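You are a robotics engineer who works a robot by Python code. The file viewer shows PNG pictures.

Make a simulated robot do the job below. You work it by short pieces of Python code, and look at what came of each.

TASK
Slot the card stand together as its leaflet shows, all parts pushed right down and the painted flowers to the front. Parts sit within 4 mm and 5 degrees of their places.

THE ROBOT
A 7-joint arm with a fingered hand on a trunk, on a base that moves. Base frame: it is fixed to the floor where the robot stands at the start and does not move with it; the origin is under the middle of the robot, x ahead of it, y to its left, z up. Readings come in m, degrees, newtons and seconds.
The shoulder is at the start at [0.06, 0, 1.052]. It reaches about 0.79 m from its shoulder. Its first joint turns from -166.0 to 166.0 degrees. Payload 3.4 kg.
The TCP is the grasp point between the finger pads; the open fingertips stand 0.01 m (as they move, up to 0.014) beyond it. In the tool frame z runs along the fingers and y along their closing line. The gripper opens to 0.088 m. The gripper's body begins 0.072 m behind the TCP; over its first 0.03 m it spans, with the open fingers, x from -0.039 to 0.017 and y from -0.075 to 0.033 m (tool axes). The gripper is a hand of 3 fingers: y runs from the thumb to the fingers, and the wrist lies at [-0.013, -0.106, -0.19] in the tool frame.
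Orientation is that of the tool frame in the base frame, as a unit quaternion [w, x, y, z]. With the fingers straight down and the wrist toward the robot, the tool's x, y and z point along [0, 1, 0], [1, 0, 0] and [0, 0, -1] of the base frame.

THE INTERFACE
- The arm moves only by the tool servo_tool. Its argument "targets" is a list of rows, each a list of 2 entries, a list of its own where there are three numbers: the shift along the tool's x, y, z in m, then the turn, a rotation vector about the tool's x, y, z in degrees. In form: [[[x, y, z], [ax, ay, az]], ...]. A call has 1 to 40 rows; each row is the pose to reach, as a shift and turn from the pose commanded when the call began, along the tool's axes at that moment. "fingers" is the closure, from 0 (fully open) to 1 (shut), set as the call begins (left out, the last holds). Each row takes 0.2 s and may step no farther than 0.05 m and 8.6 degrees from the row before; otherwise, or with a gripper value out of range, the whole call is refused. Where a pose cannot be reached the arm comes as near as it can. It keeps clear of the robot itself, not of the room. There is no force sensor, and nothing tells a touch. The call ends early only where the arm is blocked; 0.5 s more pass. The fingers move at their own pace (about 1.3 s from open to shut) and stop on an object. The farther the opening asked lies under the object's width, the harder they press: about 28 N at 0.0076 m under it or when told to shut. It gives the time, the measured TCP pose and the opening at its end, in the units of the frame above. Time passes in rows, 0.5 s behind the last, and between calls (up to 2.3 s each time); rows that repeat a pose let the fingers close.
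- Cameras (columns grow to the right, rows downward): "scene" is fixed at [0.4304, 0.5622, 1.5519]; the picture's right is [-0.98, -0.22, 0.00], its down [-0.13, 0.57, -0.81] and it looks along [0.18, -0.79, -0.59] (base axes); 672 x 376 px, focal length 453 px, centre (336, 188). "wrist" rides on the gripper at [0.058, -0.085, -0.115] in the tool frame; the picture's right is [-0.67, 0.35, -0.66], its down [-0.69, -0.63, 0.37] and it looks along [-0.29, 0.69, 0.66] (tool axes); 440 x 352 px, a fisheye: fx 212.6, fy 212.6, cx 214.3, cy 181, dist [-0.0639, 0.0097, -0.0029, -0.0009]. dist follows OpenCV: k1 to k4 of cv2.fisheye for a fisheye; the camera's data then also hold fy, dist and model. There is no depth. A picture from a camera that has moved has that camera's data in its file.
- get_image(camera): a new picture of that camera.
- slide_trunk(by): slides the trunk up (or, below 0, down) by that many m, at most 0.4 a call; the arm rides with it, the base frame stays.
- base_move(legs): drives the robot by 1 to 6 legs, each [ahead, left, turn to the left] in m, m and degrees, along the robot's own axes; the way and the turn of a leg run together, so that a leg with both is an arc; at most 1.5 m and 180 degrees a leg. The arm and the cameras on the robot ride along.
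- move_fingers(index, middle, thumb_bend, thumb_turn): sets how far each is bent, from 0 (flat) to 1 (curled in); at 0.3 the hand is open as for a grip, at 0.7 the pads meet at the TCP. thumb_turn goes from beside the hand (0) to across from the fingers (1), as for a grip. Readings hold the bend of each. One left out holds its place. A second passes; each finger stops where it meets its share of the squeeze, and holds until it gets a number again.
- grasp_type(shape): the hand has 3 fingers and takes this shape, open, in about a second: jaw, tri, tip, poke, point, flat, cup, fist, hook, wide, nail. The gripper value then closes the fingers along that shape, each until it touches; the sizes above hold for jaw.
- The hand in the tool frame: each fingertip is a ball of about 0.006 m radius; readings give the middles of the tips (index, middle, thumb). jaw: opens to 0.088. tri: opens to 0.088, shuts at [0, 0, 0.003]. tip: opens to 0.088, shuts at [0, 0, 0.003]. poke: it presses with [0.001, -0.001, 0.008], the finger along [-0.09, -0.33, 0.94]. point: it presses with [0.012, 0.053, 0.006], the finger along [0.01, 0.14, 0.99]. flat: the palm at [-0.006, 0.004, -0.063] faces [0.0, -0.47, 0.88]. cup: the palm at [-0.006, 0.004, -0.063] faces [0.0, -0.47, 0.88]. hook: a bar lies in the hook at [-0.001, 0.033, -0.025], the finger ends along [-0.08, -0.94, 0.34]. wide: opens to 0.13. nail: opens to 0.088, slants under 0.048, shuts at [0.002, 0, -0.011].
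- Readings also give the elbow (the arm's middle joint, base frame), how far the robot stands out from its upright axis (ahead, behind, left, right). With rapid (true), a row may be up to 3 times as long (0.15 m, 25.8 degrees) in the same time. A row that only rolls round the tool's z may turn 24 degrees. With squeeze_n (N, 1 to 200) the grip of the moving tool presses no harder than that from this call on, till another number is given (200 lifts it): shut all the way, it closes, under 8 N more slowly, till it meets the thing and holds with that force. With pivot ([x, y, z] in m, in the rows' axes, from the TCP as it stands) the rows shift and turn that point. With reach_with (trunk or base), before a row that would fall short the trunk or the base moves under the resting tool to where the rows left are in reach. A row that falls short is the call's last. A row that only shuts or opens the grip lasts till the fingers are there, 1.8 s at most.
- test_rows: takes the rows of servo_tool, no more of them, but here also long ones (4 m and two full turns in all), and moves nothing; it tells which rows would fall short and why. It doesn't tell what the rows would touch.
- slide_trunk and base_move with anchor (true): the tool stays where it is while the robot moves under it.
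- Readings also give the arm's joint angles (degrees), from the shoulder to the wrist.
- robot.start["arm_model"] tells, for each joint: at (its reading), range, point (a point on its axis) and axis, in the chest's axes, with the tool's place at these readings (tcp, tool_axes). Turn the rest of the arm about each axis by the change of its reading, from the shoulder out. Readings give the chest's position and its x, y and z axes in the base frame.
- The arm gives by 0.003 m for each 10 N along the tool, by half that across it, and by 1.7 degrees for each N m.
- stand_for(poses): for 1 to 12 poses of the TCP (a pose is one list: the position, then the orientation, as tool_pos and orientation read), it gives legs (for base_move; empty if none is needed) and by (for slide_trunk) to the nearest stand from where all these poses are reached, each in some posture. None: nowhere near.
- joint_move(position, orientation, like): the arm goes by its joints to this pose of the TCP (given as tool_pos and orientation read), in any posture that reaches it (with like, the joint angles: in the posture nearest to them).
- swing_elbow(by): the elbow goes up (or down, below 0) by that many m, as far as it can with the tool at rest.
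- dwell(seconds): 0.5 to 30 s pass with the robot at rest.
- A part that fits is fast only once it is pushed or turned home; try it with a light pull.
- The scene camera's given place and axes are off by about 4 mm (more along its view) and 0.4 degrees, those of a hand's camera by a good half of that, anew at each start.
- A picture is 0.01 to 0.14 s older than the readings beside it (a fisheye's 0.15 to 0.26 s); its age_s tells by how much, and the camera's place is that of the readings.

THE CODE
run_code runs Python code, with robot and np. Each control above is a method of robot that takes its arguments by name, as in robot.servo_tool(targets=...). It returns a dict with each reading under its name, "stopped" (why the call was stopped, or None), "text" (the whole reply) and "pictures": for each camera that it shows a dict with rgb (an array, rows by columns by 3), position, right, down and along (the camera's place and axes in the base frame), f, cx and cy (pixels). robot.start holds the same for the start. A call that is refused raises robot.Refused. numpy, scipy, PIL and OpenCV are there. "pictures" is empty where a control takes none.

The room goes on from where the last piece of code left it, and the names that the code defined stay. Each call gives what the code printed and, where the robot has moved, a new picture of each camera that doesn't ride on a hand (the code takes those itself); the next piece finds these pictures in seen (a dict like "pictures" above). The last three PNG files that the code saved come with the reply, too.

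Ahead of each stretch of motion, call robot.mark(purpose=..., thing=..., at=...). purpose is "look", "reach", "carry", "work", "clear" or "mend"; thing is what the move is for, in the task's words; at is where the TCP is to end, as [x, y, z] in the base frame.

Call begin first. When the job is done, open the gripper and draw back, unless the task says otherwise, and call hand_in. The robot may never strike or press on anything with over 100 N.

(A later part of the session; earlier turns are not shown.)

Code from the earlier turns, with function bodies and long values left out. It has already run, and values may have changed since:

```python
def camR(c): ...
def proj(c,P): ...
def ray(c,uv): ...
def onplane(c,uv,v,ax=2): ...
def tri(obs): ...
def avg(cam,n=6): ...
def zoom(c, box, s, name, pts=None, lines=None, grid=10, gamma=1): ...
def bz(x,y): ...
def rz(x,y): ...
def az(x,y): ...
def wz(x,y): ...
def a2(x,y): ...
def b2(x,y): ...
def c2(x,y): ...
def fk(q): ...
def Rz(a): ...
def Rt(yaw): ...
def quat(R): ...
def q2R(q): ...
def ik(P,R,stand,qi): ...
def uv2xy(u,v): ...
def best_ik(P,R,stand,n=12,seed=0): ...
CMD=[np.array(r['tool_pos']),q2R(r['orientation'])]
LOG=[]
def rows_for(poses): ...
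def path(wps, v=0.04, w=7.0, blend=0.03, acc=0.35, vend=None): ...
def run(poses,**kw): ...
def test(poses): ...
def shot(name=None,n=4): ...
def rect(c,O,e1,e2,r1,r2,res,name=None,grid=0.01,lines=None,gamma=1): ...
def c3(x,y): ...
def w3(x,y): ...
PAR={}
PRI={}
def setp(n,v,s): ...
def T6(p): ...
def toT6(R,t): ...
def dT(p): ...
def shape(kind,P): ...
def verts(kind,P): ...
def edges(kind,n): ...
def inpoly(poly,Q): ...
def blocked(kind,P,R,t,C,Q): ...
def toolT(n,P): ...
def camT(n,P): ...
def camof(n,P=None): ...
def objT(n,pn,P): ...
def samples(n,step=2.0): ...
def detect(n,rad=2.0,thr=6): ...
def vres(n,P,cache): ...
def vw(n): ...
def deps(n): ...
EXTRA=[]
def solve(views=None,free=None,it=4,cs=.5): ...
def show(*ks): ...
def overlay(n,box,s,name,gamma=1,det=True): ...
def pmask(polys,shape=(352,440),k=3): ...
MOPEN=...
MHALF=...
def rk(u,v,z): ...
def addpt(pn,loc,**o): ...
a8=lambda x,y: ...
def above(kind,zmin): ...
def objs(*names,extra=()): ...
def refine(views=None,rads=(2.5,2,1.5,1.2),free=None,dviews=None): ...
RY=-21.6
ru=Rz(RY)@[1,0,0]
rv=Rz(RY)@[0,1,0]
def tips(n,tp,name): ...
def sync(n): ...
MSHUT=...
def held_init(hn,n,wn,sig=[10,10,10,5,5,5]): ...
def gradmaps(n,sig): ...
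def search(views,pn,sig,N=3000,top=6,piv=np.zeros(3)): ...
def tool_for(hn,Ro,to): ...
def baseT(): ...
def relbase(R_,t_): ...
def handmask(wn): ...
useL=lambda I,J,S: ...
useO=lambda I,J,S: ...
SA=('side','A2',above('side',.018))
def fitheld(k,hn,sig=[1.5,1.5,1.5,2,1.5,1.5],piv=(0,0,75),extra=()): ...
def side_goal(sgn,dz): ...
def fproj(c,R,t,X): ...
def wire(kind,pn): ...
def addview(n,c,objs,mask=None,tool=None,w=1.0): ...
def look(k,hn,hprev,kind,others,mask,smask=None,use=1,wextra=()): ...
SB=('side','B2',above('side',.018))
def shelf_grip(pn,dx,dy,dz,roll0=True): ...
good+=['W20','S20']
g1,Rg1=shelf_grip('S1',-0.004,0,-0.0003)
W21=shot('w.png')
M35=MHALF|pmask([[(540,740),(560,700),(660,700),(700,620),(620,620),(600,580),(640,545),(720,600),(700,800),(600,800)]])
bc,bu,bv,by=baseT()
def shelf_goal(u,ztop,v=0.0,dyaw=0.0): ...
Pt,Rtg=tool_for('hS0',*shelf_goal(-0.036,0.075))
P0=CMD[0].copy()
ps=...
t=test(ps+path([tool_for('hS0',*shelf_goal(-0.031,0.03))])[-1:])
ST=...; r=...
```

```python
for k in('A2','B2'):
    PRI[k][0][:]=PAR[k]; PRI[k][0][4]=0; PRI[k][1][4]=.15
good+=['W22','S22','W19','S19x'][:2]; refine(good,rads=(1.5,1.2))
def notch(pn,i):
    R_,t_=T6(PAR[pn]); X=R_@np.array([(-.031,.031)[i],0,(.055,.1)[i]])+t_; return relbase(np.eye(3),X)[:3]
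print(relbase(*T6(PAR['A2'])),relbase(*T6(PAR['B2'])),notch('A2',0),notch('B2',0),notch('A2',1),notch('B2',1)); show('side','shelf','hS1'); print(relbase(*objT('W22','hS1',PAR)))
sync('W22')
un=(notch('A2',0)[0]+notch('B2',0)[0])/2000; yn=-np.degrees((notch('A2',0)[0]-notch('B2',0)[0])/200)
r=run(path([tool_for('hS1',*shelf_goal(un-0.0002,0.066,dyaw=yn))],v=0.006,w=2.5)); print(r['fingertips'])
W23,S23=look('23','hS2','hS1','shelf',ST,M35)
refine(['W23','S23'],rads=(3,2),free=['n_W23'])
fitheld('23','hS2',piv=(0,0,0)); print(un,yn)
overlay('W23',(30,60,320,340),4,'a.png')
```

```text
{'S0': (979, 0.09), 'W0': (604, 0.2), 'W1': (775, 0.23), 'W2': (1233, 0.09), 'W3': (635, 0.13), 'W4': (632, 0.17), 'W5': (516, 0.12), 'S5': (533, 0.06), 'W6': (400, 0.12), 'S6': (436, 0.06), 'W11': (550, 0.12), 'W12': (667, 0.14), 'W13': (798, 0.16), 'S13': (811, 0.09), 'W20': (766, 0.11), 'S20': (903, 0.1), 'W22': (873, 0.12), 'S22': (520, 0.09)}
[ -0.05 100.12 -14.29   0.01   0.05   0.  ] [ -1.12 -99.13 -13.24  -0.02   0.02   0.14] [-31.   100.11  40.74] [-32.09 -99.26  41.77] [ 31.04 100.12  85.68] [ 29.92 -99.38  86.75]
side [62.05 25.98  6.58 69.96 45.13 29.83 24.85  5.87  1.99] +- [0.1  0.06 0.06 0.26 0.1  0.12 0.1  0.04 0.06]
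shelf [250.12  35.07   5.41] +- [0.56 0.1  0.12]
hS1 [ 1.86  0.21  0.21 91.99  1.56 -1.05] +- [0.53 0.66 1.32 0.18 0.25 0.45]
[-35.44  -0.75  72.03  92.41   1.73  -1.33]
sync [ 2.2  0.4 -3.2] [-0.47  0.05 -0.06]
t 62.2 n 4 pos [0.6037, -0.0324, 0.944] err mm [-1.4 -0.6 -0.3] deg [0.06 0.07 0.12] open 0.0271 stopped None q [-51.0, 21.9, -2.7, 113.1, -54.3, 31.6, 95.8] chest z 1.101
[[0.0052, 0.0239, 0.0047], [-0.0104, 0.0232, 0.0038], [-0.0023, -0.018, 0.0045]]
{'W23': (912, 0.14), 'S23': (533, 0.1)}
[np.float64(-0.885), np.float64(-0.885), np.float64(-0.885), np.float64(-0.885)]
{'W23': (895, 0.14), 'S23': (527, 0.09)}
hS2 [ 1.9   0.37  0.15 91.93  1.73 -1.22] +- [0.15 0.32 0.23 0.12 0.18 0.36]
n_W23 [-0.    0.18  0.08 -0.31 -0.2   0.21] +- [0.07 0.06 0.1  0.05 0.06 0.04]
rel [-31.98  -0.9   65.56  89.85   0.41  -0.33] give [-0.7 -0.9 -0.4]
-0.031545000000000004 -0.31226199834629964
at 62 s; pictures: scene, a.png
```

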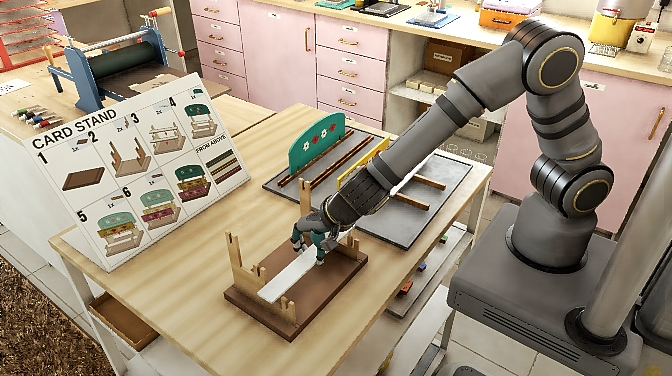

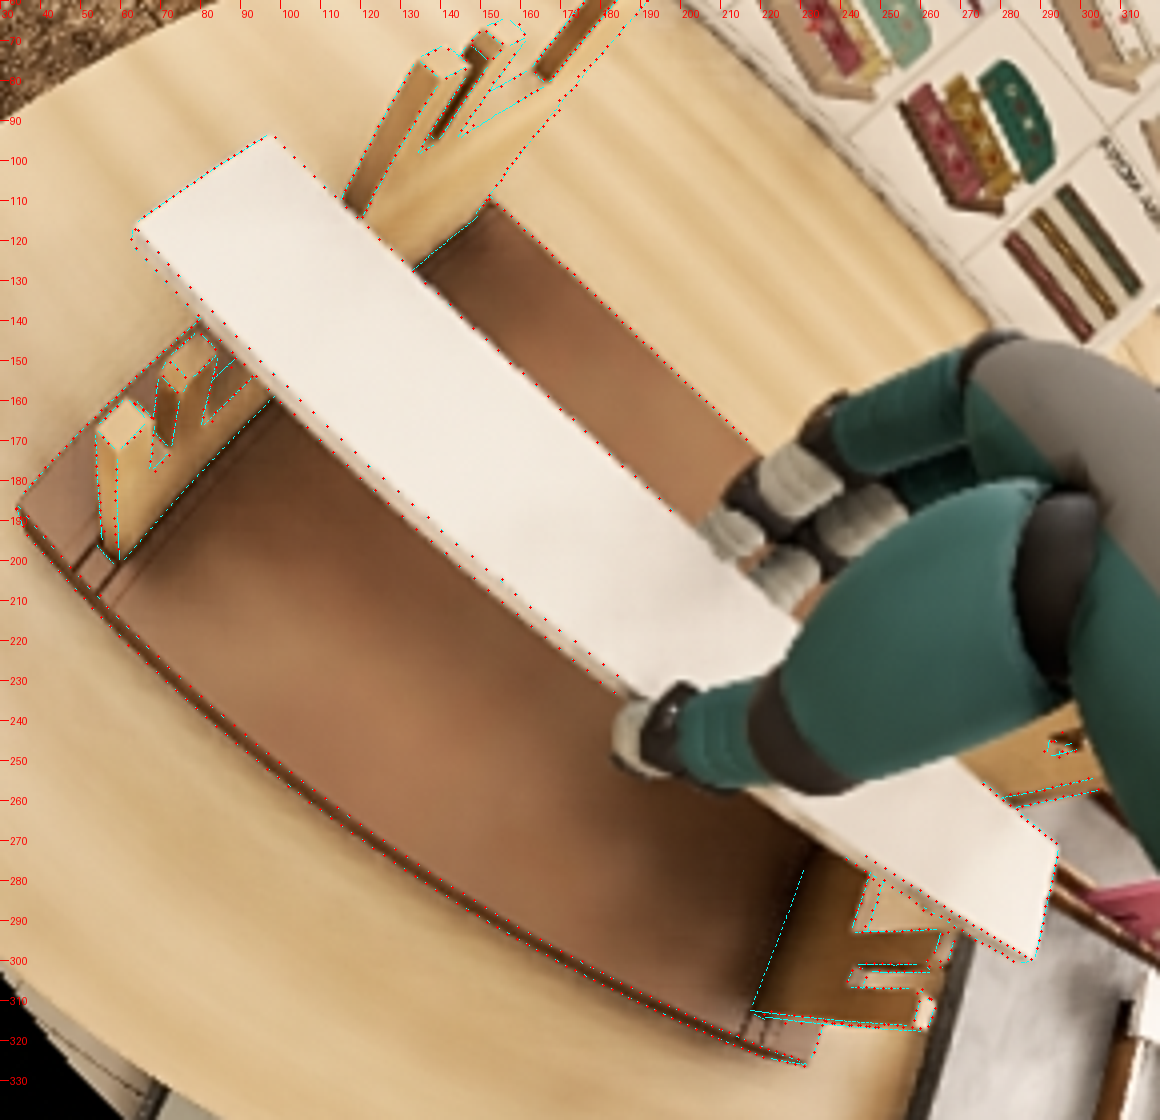

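```python
def seatprior(pn,sg):
    def f(P):
        Rb,tb=T6(P['BASE']); R_,t_=T6(P[pn]); q=Rb.T@(t_-tb)*1000
        return np.array([(q[0]-sg*100.15)/.15,(q[2]+14.15)/.15,(P[pn][3]-P['BASE'][3]+90)/.1])
    return f,{pn,'BASE'}
EXTRA[:]=[seatprior('A2',1),seatprior('B2',-1)]
good+=['W23','S23']; refine(good,rads=(1.2,))
print(relbase(*T6(PAR['A2'])),relbase(*T6(PAR['B2'])),notch('A2',0),notch('B2',0)); print(relbase(*objT('W23','hS2',PAR)))
sync('W23')
un=(notch('A2',0)[0]+notch('B2',0)[0])/2000; yn=-np.degrees((notch('A2',0)[0]-notch('B2',0)[0])/200)
robot.mark(purpose='carry',thing='first shelf',at=[float(x) for x in tool_for('hS2',*shelf_goal(un,0.031))[0]])
ps=[tool_for('hS2',*shelf_goal(un+du,z,dyaw=yn)) for du,z in((.0005,.0645),(.0005,.062),(.0005,.059),(.0003,.055),(0,.049))]
r=run(ps); print(r['fingertips'])
W24,S24=look('24','hS3','hS2','shelf',ST,M35)
refine(['W24','S24'],rads=(3,2),free=['n_W24'])
fitheld('24','hS3',piv=(0,0,0)); print(un,yn)
overlay('W24',(30,60,320,340),4,'a.png')
```

```text
{'S0': (979, 0.1), 'W0': (601, 0.19), 'W1': (778, 0.23), 'W2': (1232, 0.09), 'W3': (638, 0.13), 'W4': (631, 0.17), 'W5': (517, 0.11), 'S5': (534, 0.07), 'W6': (399, 0.13), 'S6': (436, 0.07), 'W11': (551, 0.13), 'W12': (663, 0.14), 'W13': (798, 0.16), 'S13': (811, 0.09), 'W20': (766, 0.11), 'S20': (904, 0.1), 'W22': (874, 0.12), 'S22': (519, 0.08), 'W23': (894, 0.13), 'S23': (528, 0.1)}
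[ -0.04 100.13 -14.2    0.02   0.03   0.03] [  -0.62 -100.12  -14.13    0.01    0.06    0.07] [-31.01 100.09  40.82] [ -31.56 -100.19   40.91]
[-31.95  -1.06  65.52  89.89   0.34  -0.31]
sync [-0.6 -0.9 -0.4] [-0.23 -0.03  0.22]
t 63.6 n 5 pos [0.6067, -0.0314, 0.9268] err mm [ 1.2  0.6 -0.6] deg [ 0.08  0.23 -0.14] open 0.0273 stopped None q [-51.7, 24.5, -3.7, 112.9, -56.3, 29.6, 98.9] chest z 1.101
[[0.0054, 0.0233, 0.0043], [-0.0104, 0.0232, 0.0038], [-0.0023, -0.018, 0.0045]]
{'W24': (935, 0.19), 'S24': (527, 0.12)}
[np.float64(-0.889), np.float64(-0.889), np.float64(-0.888), np.float64(-0.888)]
{'W24': (927, 0.14), 'S24': (525, 0.1)}
hS3 [ 1.76  0.25  0.24 92.03  2.15 -1.18] +- [0.18 0.44 0.29 0.15 0.23 0.41]
n_W24 [ 0.16  0.55  0.97  0.   -0.14  0.05] +- [0.06 0.05 0.09 0.04 0.05 0.04]
rel [-30.57   0.9   50.1   89.84   0.29   0.1 ] give [1.2 0.5 1.1]
-0.031285 -0.15756339366097558
at 64 s; pictures: scene, a.png
```

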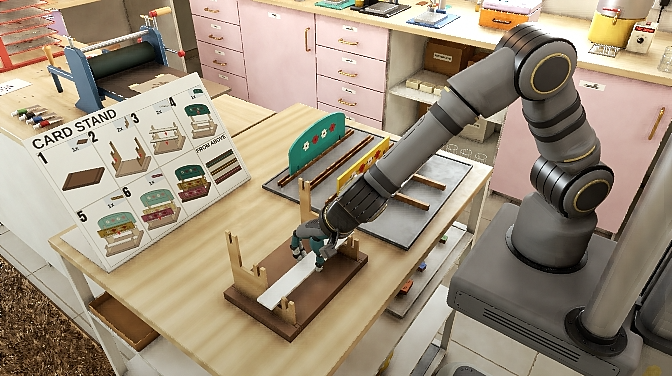

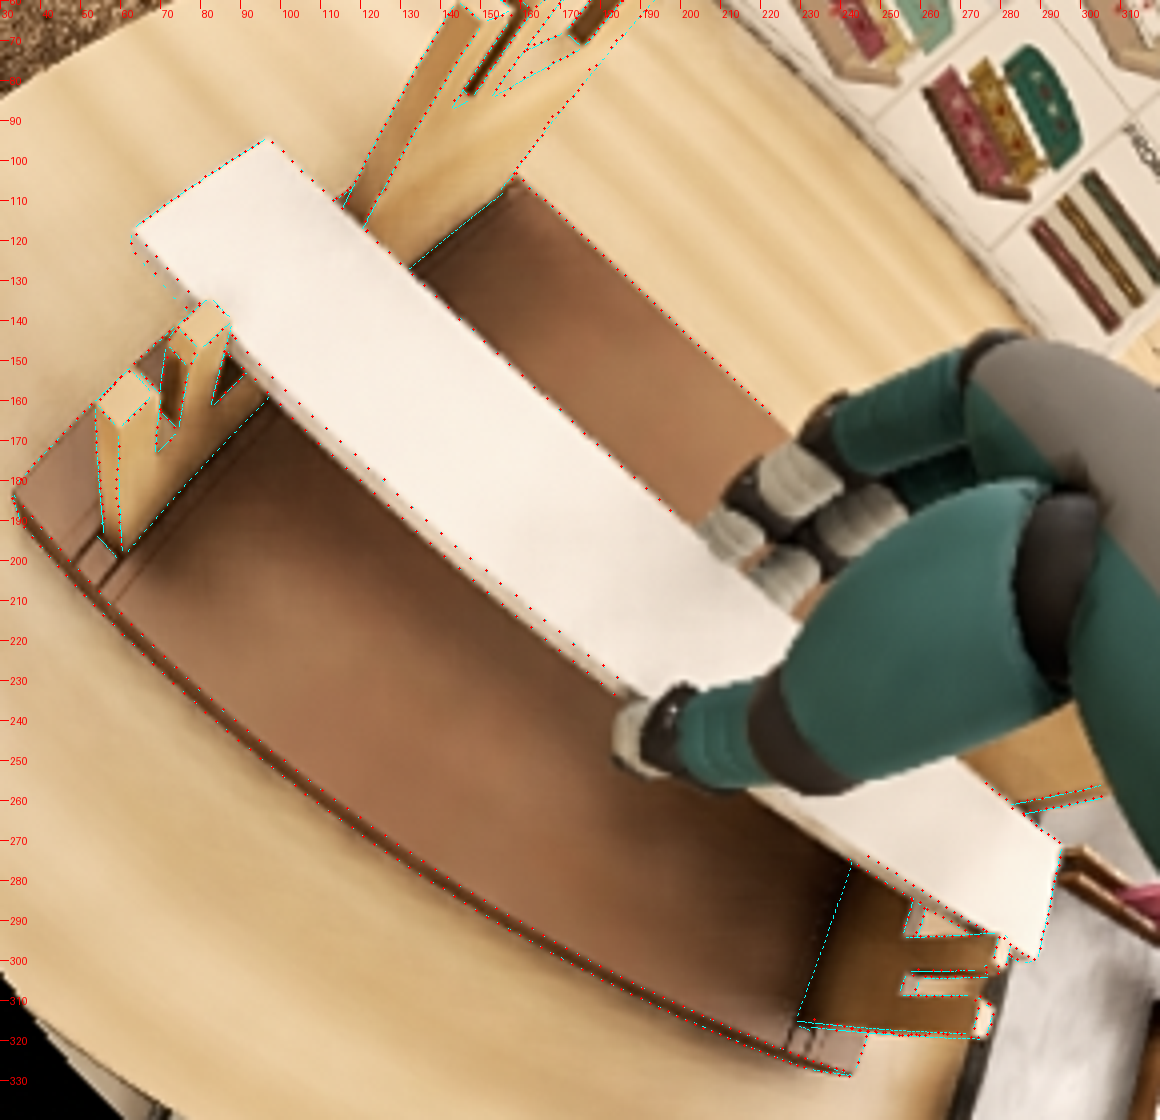

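```python
P0,Rc=CMD[0].copy(),CMD[1].copy()
off=-0.0006*bu-0.0007*bv
r=run([(P0+off-[0,0,d],Rc) for d in(.004,.009,.014,.018,.0205)]); print(r['fingertips'])
W25,S25=look('25','hS4','hS3','shelf',ST,M35)
refine(['W25','S25'],rads=(3,2),free=['n_W25'])
fitheld('25','hS4',piv=(0,0,0))
overlay('W25',(30,60,320,340),4,'a.png')
```

```text
t 65.0 n 5 pos [0.6039, -0.0301, 0.9084] err mm [-0.8  2.3  1.5] deg [ 0.26 -0.06 -0.15] open 0.0273 stopped None q [-53.4, 27.1, -5.5, 113.3, -59.9, 27.5, 103.7] chest z 1.1012
[[0.0054, 0.0233, 0.0043], [-0.0103, 0.0239, 0.0027], [-0.0023, -0.018, 0.0045]]
{'W25': (995, 0.19), 'S25': (527, 0.11)}
[np.float64(-0.913), np.float64(-0.913), np.float64(-0.913), np.float64(-0.913)]
{'W25': (986, 0.15), 'S25': (527, 0.09)}
hS4 [ 1.76  0.25  0.84 91.97  2.   -1.28] +- [0.17 0.35 0.27 0.13 0.18 0.38]
n_W25 [ 0.17  0.58 -0.92  0.04  0.02  0.09] +- [0.05 0.04 0.1  0.04 0.04 0.03]
rel [-31.81   0.01  31.65  89.77   0.11  -0.05] give [0.5 0.6 2.6]
at 65 s; pictures: scene, a.png
```

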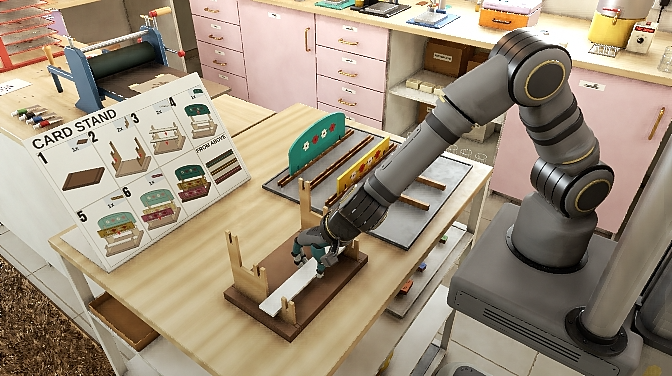

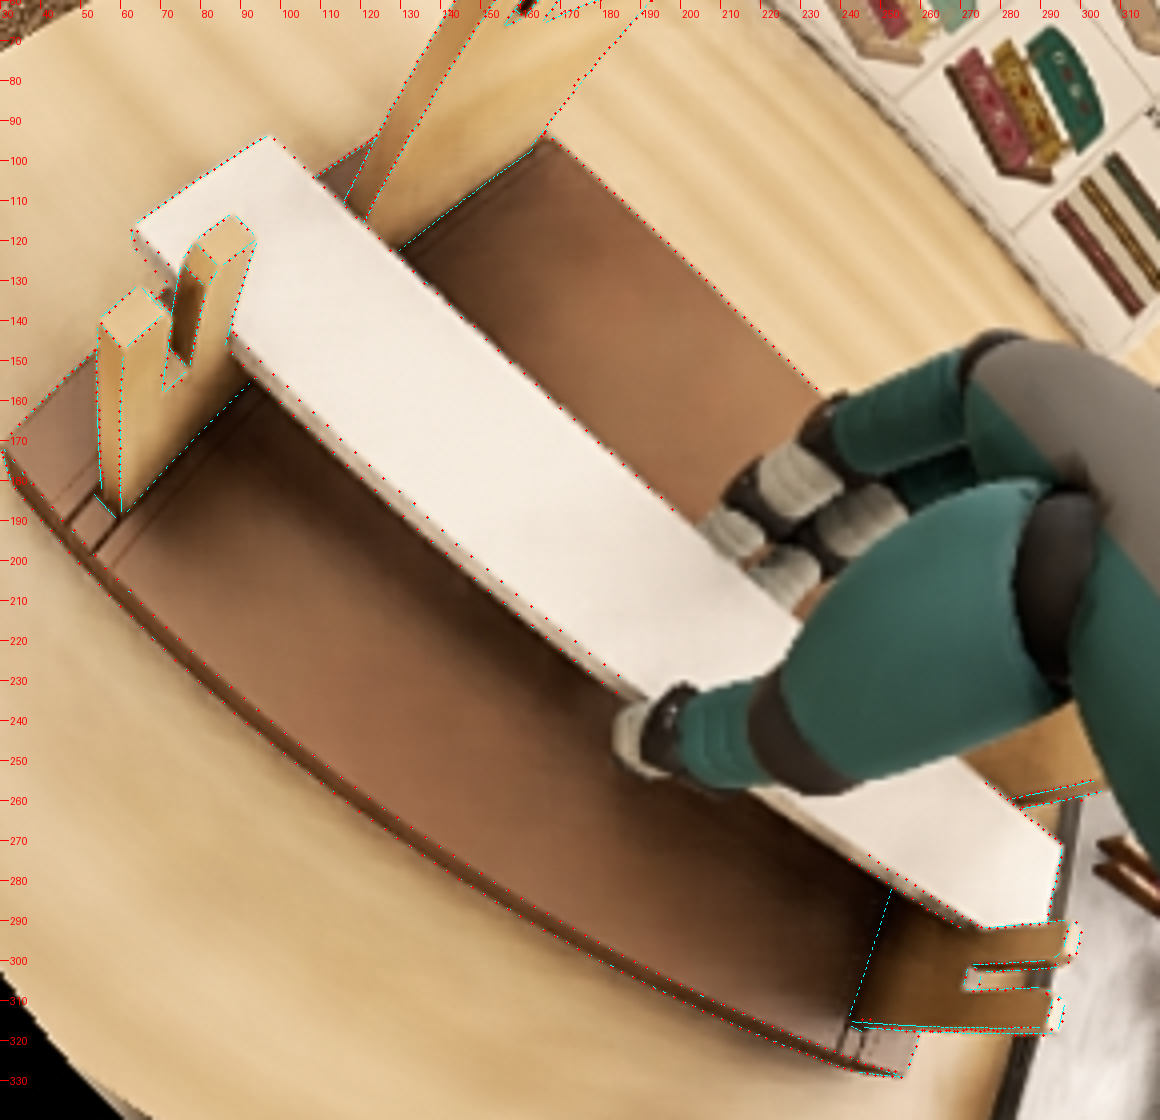

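```python
setp('L1',toT6(*objT('W25','hS4',PAR)),[3,3,3,2,2,2]); SL1=('shelf','L1',1)
PAR['S2b'][4]=0
g2,Rg2=shelf_grip('S2b',-0.0135,-0.023,-0.0005); print(g2,Rz(-RY)@g2)
P0,Rc=CMD[0].copy(),CMD[1].copy()
up=P0+[0,0,0.11]
ps=path([(P0+[0,0,0.05],Rc),(up-0.03*bv,Rt(by)),(bc-0.04*bu-0.12*bv+[0,0,0.145],Rt(by)),(bc-0.012*bu-0.30*bv+[0,0,0.14],Rg2),(g2+0.02*rv+[0,0,0.10],Rg2),(g2+[0,0,0.048],Rg2)],v=0.047,blend=0.025)
t=test(ps+[(g2,Rg2)])
if t['text'].startswith('every'):
    robot.mark(purpose='clear',thing='first shelf',at=[float(x) for x in up])
    r=run([(P0,Rc)],fingers=0.38); print(r['fingertips'],r['shape'])
    robot.mark(purpose='reach',thing='second shelf',at=[float(x) for x in g2])
    r=run(ps,fingers=0.0); print(r['fingertips'])
    W26=shot('w.png'); S26=avg('scene',4)
    addview('W26',W26,objs('S2b','P','Y','G'),MOPEN)
    addview('S26',S26,objs('S2b','P','Y','G')+ST+[SL1],handmask('W26'),tool='W26')
    refine(['W26','S26'],rads=(3,2,1.2),free=['n_W26','S2b','L1'])
    show('n_W26','S2b'); print(relbase(*T6(PAR['L1'])))
    R_,t_=toolT('W26',PAR); rect(camof('S26'),t_-0.016*R_[:,0],R_[:,1],-R_[:,2],(-0.08,0.09),(-0.06,0.10),0.00017,'a.png')
```

```text
[ 0.424  -0.4601  0.8883] [ 0.5636 -0.2717  0.8883]
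every row is in reach
fingertips at the last pose, as now bent (base frame): [[0.445, -0.462, 0.881], [0.441, -0.476, 0.882], [0.404, -0.453, 0.88]]
t 66.7 n 1 pos [0.6051, -0.0324, 0.9062] err mm [ 0.4 -0.  -0.7] deg [ 0.14  0.14 -0.15] open 0.0553 stopped None q [-53.5, 27.5, -5.8, 113.4, -60.2, 27.2, 104.1] chest z 1.101
[[0.0049, 0.0339, 0.0029], [-0.0082, 0.0344, 0.0027], [0.0, -0.0335, 0.0016]] jaw
t 70.7 n 15 pos [0.4231, -0.4594, 0.9347] err mm [-0.9  0.7 -1.6] deg [ 0.32 -0.06 -0.36] open 0.0826 stopped None q [-81.2, -30.6, -112.6, 128.3, -17.9, 10.7, -26.9] chest z 1.1015
[[0.0048, 0.0473, 0.0036], [-0.0099, 0.0493, 0.0028], [-0.0004, -0.0503, 0.0008]]
{'W26': (607, 0.1), 'S26': (948, 0.1)}
n_W26 [ 0.98 -0.63 -0.05  0.13  0.08 -0.08] +- [0.3  0.5  0.3  0.09 0.08 0.1 ]
S2b [ 450.13 -455.63  888.99   68.48   -0.11   -0.01] +- [0.4  0.54 0.36 0.21 0.32 0.1 ]
[-31.6    0.12  31.78  89.77   0.12  -0.15]
at 71 s; pictures: scene, w.png, a.png
```

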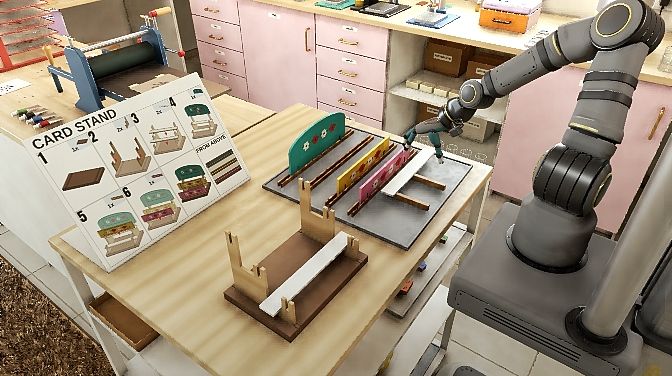

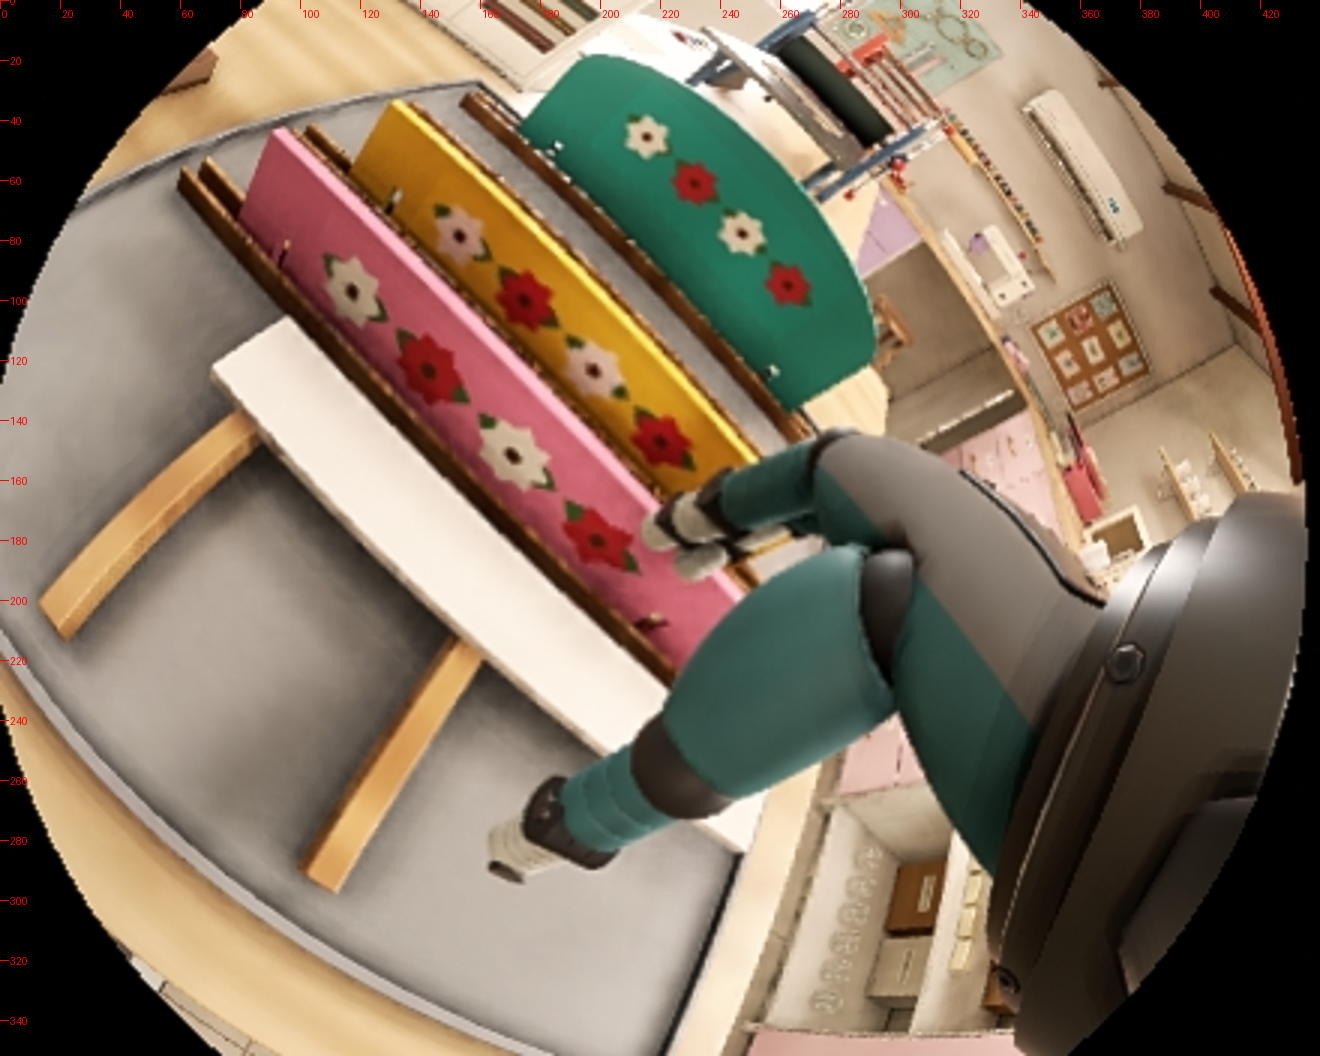

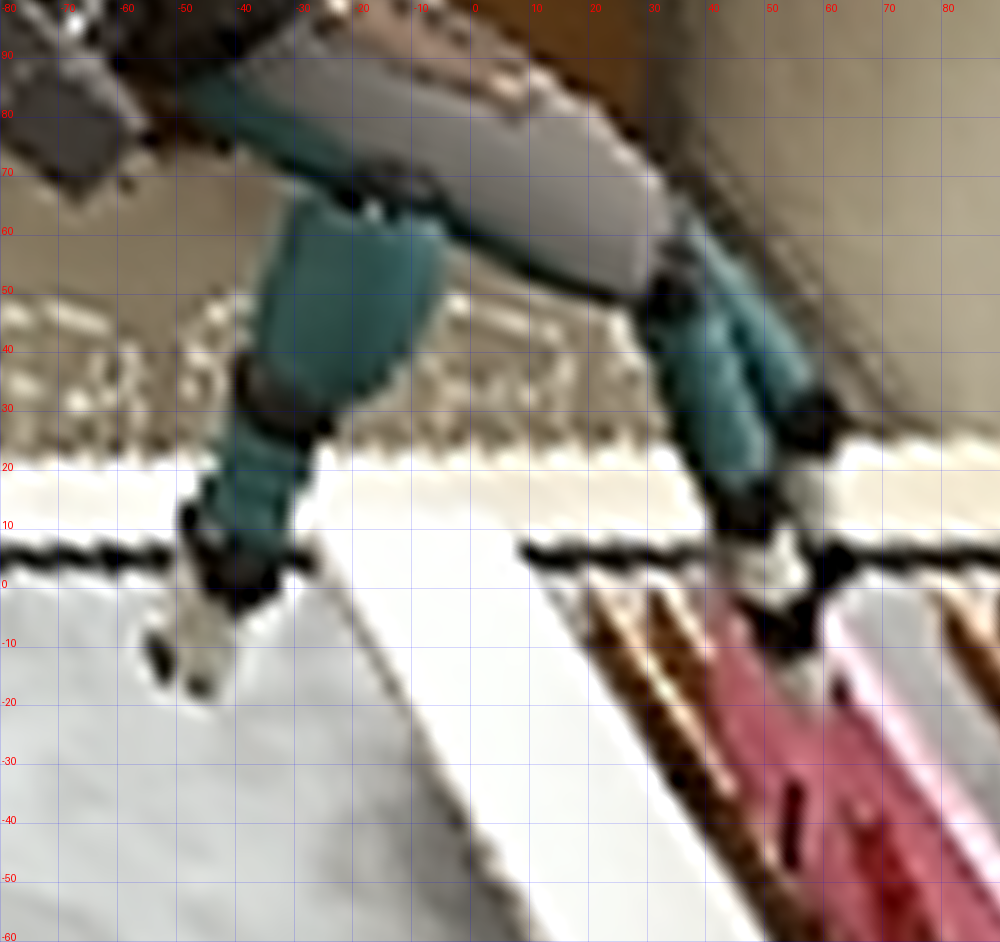

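```python
sync('W26')
PAR['S2b'][4]=0
g2,Rg2=shelf_grip('S2b',-0.0135,-0.024,0.0)
r=robot.move_fingers(index=0.27,middle=0.3,thumb_bend=0.55); print(r['fingertips'],r['bend'])
r=run(path([(g2,Rg2)],v=0.016)); print(r['fingertips'])
W27=shot()
M27=MOPEN|MHALF|M35
addview('W27',W27,objs('S2b','P','Y','G'),M27)
refine(['W27'],rads=(3,2,1.2),free=['n_W27'])
held_init('hT0','W27','S2b'); show('hT0')
overlay('W27',(40,20,330,352),3,'a.png')
```

```text
sync [-0.7  0.1 -0.9] [ 0.4   0.07 -0.4 ]
[[0.0047, 0.0522, 0.0009], [-0.0099, 0.0493, 0.0028], [0.004, -0.0257, 0.003]] [0.28, 0.3, 0.58, 0.97]
t 73.1 n 5 pos [0.4213, -0.4575, 0.8873] err mm [-1.5  1.9 -1.7] deg [-0.12 -0.22  0.17] open 0.0606 stopped None q [-92.1, -35.0, -125.9, 129.0, -21.5, 2.0, -27.2] chest z 1.1016
[[0.0047, 0.0522, 0.0009], [-0.0099, 0.0493, 0.0028], [0.0044, -0.0239, 0.0025]]
{'W27': (596, 0.12)}
hT0 [25.26 12.51 -1.21 89.7   0.17  0.04] +- [0.]
at 73 s; pictures: scene, a.png
```

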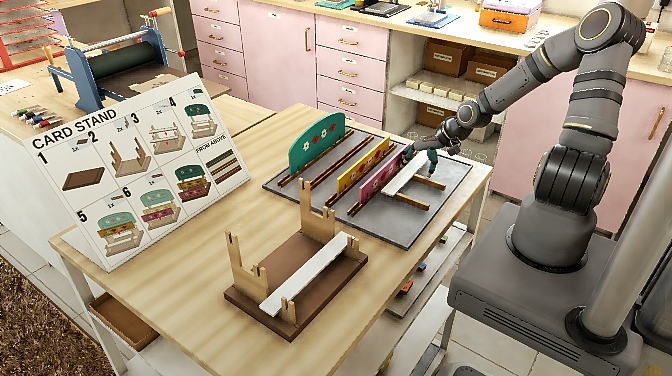

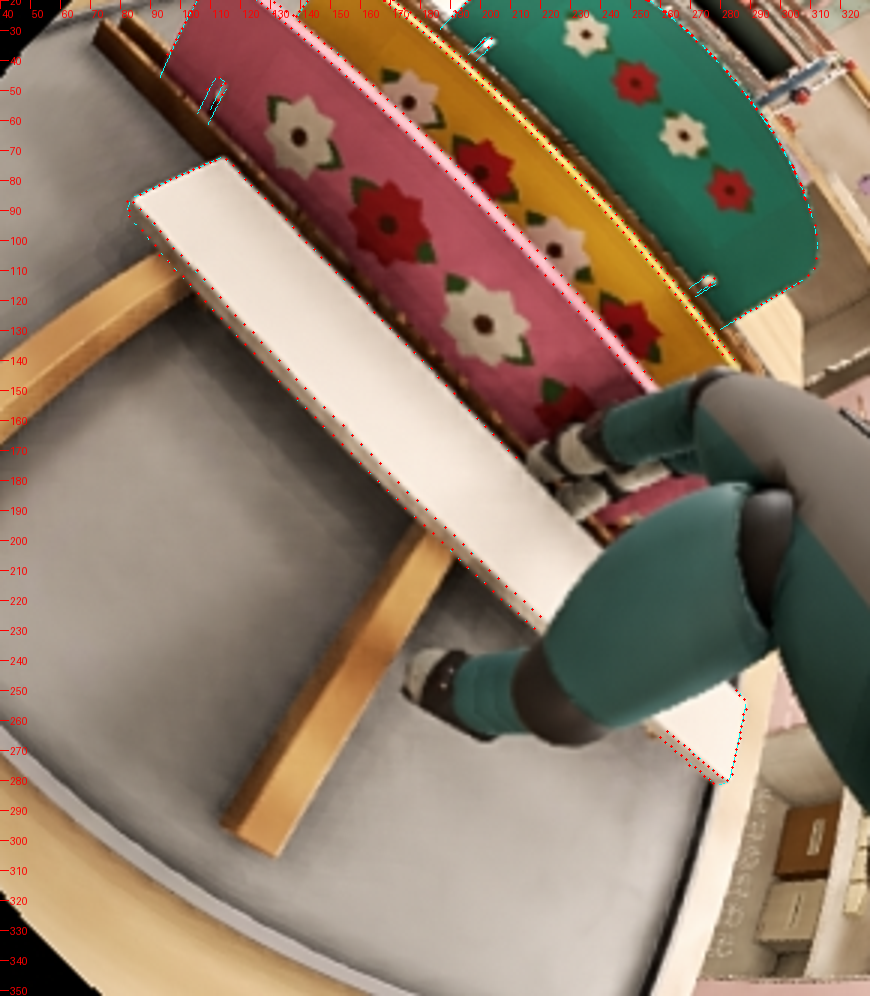

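```python
r=robot.move_fingers(index=0.30,middle=0.3,thumb_bend=0.77,thumb_turn=1.0); print(r['fingertips'],r['bend'],r['opening'])
W28=shot('w.png')
```

```text
[[0.0054, 0.0495, 0.0017], [-0.0099, 0.0493, 0.0028], [0.0015, 0.0016, -0.001]] [0.29, 0.3, 0.77, 1.0] 0.0329
at 74 s; pictures: scene, w.png
```

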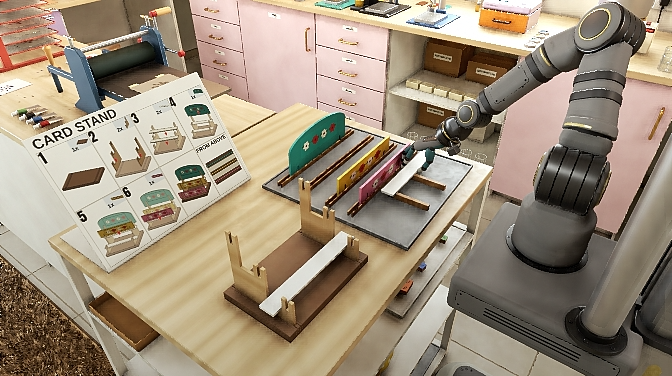

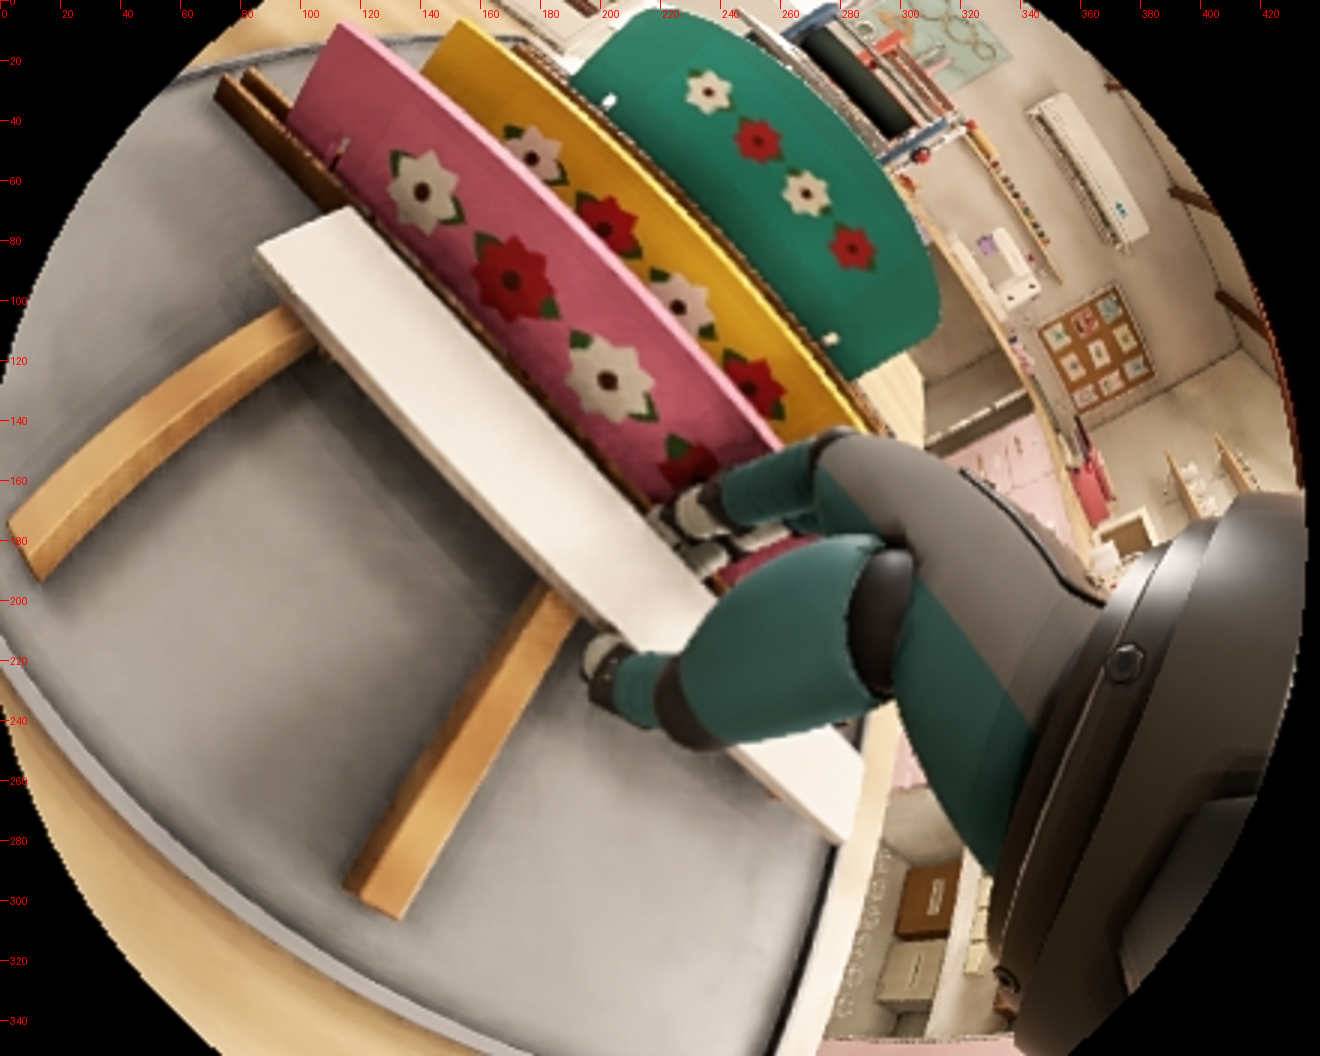

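```python
r=run([(CMD[0]-[0,0,0.0015],CMD[1])])
r=robot.move_fingers(index=0.44,middle=0.44); print(r['fingertips'],r['bend'],r['opening'])
W29=shot('w.png')
M29=M35|MSHUT|pmask([[(580,650),(600,625),(690,650),(680,740),(590,710)],[(625,540),(660,500),(720,480),(740,590),(690,600)]])
addview('W29',W29,objs('P','Y','G',extra=[('shelf','hT0',1)]),M29)
PAR['hT0'][0]-=9; PAR['hT0'][2]+=1.5
search(['W29'],'hT0',[3,1.5,1.5,3,1.5,3],N=3000,top=4)
refine(['W29'],rads=(2,1.5,1.2),free=['hT0','n_W29']); show('hT0','n_W29')
overlay('W29',(40,40,330,320),4,'a.png')
```

```text
t 74.9 n 1 pos [0.4213, -0.4588, 0.8861] err mm [-1.5  0.6 -1.4] deg [-0.22 -0.29  0.17] open 0.0292 stopped None q [-92.5, -35.2, -126.3, 128.9, -21.5, 1.7, -27.2] chest z 1.1016
[[0.0065, 0.0505, 0.0025], [-0.0101, 0.0447, 0.0038], [0.0027, 0.0046, -0.0019]] [0.29, 0.34, 0.78, 1.0] 0.0318
[np.float64(-0.823), np.float64(-0.259), np.float64(-0.259), np.float64(-0.259)]
{'W29': (577, 0.1)}
hT0 [26.12 13.29  2.36 83.38 -4.57  4.83] +- [0.44 0.83 0.28 0.35 0.37 0.33]
n_W29 [-0.74  0.45  0.1   0.1   0.11  0.04] +- [0.43 0.55 0.22 0.07 0.05 0.12]
at 76 s; pictures: scene, w.png, a.png
```

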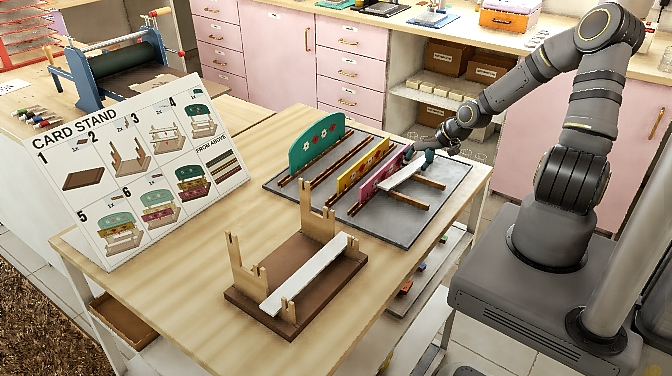

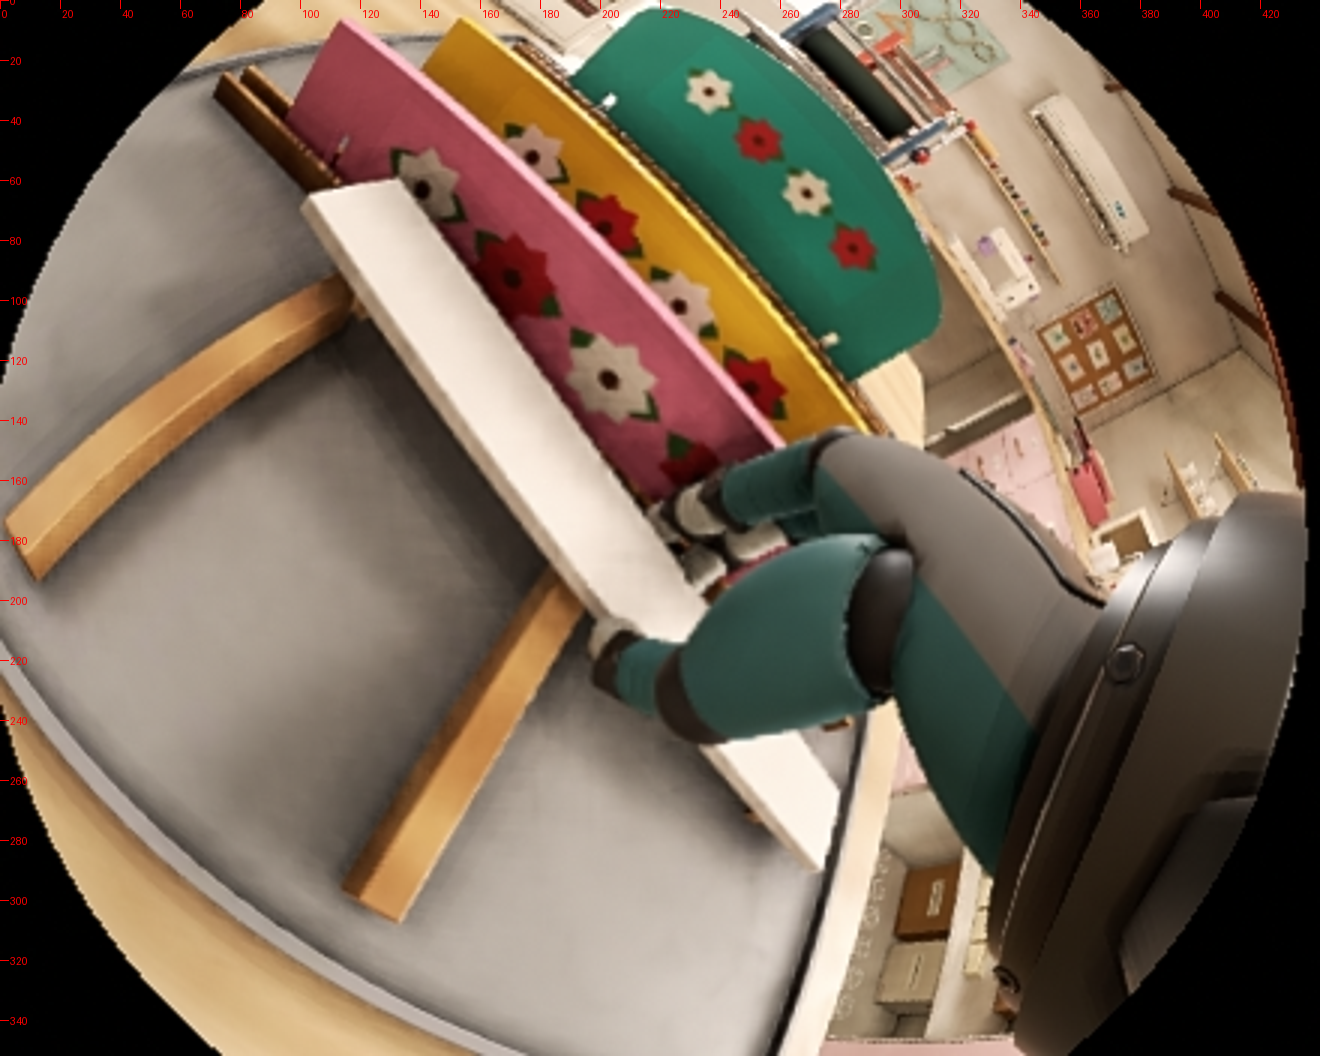

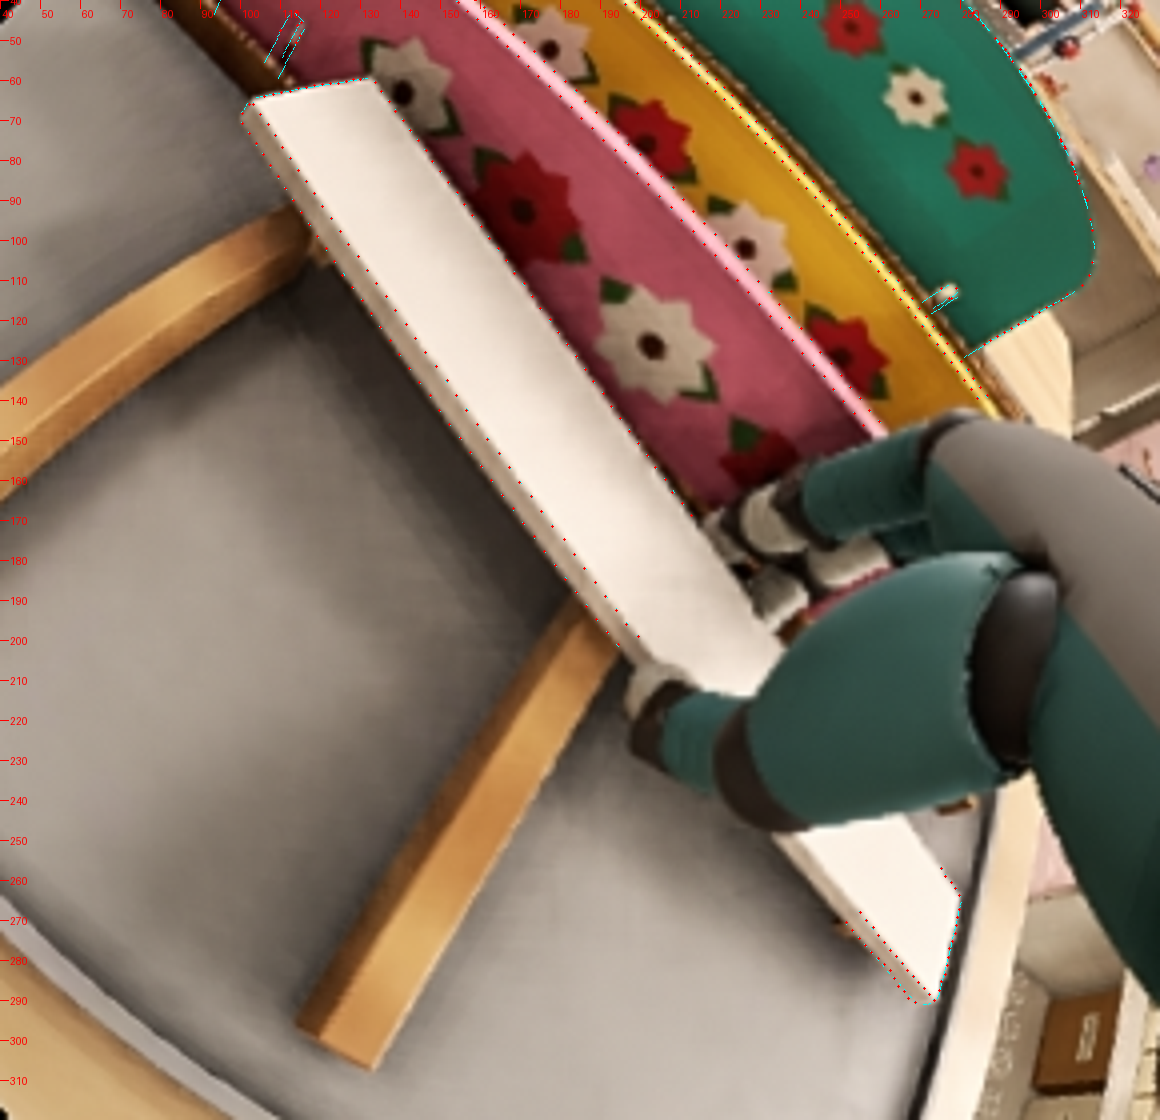

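```python
zoom(W29,(90,80,150,130),14,'b.png',gamma=.7); zoom(W29,(225,245,290,300),14,'c.png',gamma=.7)
sync('W29')
P0,Rc=CMD[0].copy(),CMD[1].copy()
robot.mark(purpose='carry',thing='second shelf',at=[float(x) for x in bc+0.006*bu-0.013*bv+[0,0,0.076]])
r=run([(P0+np.array([0,0,z])-b*ru,Rc) for z,b in((.002,0),(.005,.003),(.008,.010),(.010,.018))]); print(r['fingertips'],r['bend'])
W30=shot()
setp('hT1',PAR['hT0'],[10,10,10,5,5,5])
addview('W30',W30,objs('P','Y','G',extra=[('shelf','hT1',1)]),M29)
search(['W30'],'hT1',[2,1.5,1.5,2,2,3],N=3000,top=4)
refine(['W30'],rads=(2,1.5,1.2),free=['hT1','n_W30']); show('hT0','hT1','n_W30')
overlay('W30',(40,40,330,320),4,'a.png')
```

```text
sync [ 0.3  0.9 -0.8] [-0.01 -0.25  0.27]
t 77.2 n 4 pos [0.4054, -0.4505, 0.8958] err mm [-1.   1.4 -0.9] deg [-0.11  0.03 -0.1 ] open 0.0325 stopped None q [-83.8, -33.7, -119.9, 132.6, -22.0, 3.1, -28.3] chest z 1.1015
[[0.0065, 0.0505, 0.0025], [-0.0101, 0.0447, 0.0038], [0.001, 0.0024, -0.0019]] [0.29, 0.34, 0.77, 1.0]
[np.float64(-0.862), np.float64(-0.862), np.float64(-0.862), np.float64(-0.862)]
{'W30': (576, 0.12)}
hT0 [26.12 13.29  2.36 83.38 -4.57  4.83] +- [0.44 0.83 0.28 0.35 0.37 0.33]
hT1 [24.34 11.39  0.1  86.    2.56  6.68] +- [0.34 0.82 0.32 0.33 0.38 0.33]
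n_W30 [-0.23 -0.17 -0.68  0.12  0.11  0.02] +- [0.47 0.54 0.27 0.07 0.06 0.12]
at 77 s; pictures: scene, b.png, c.png, a.png
```

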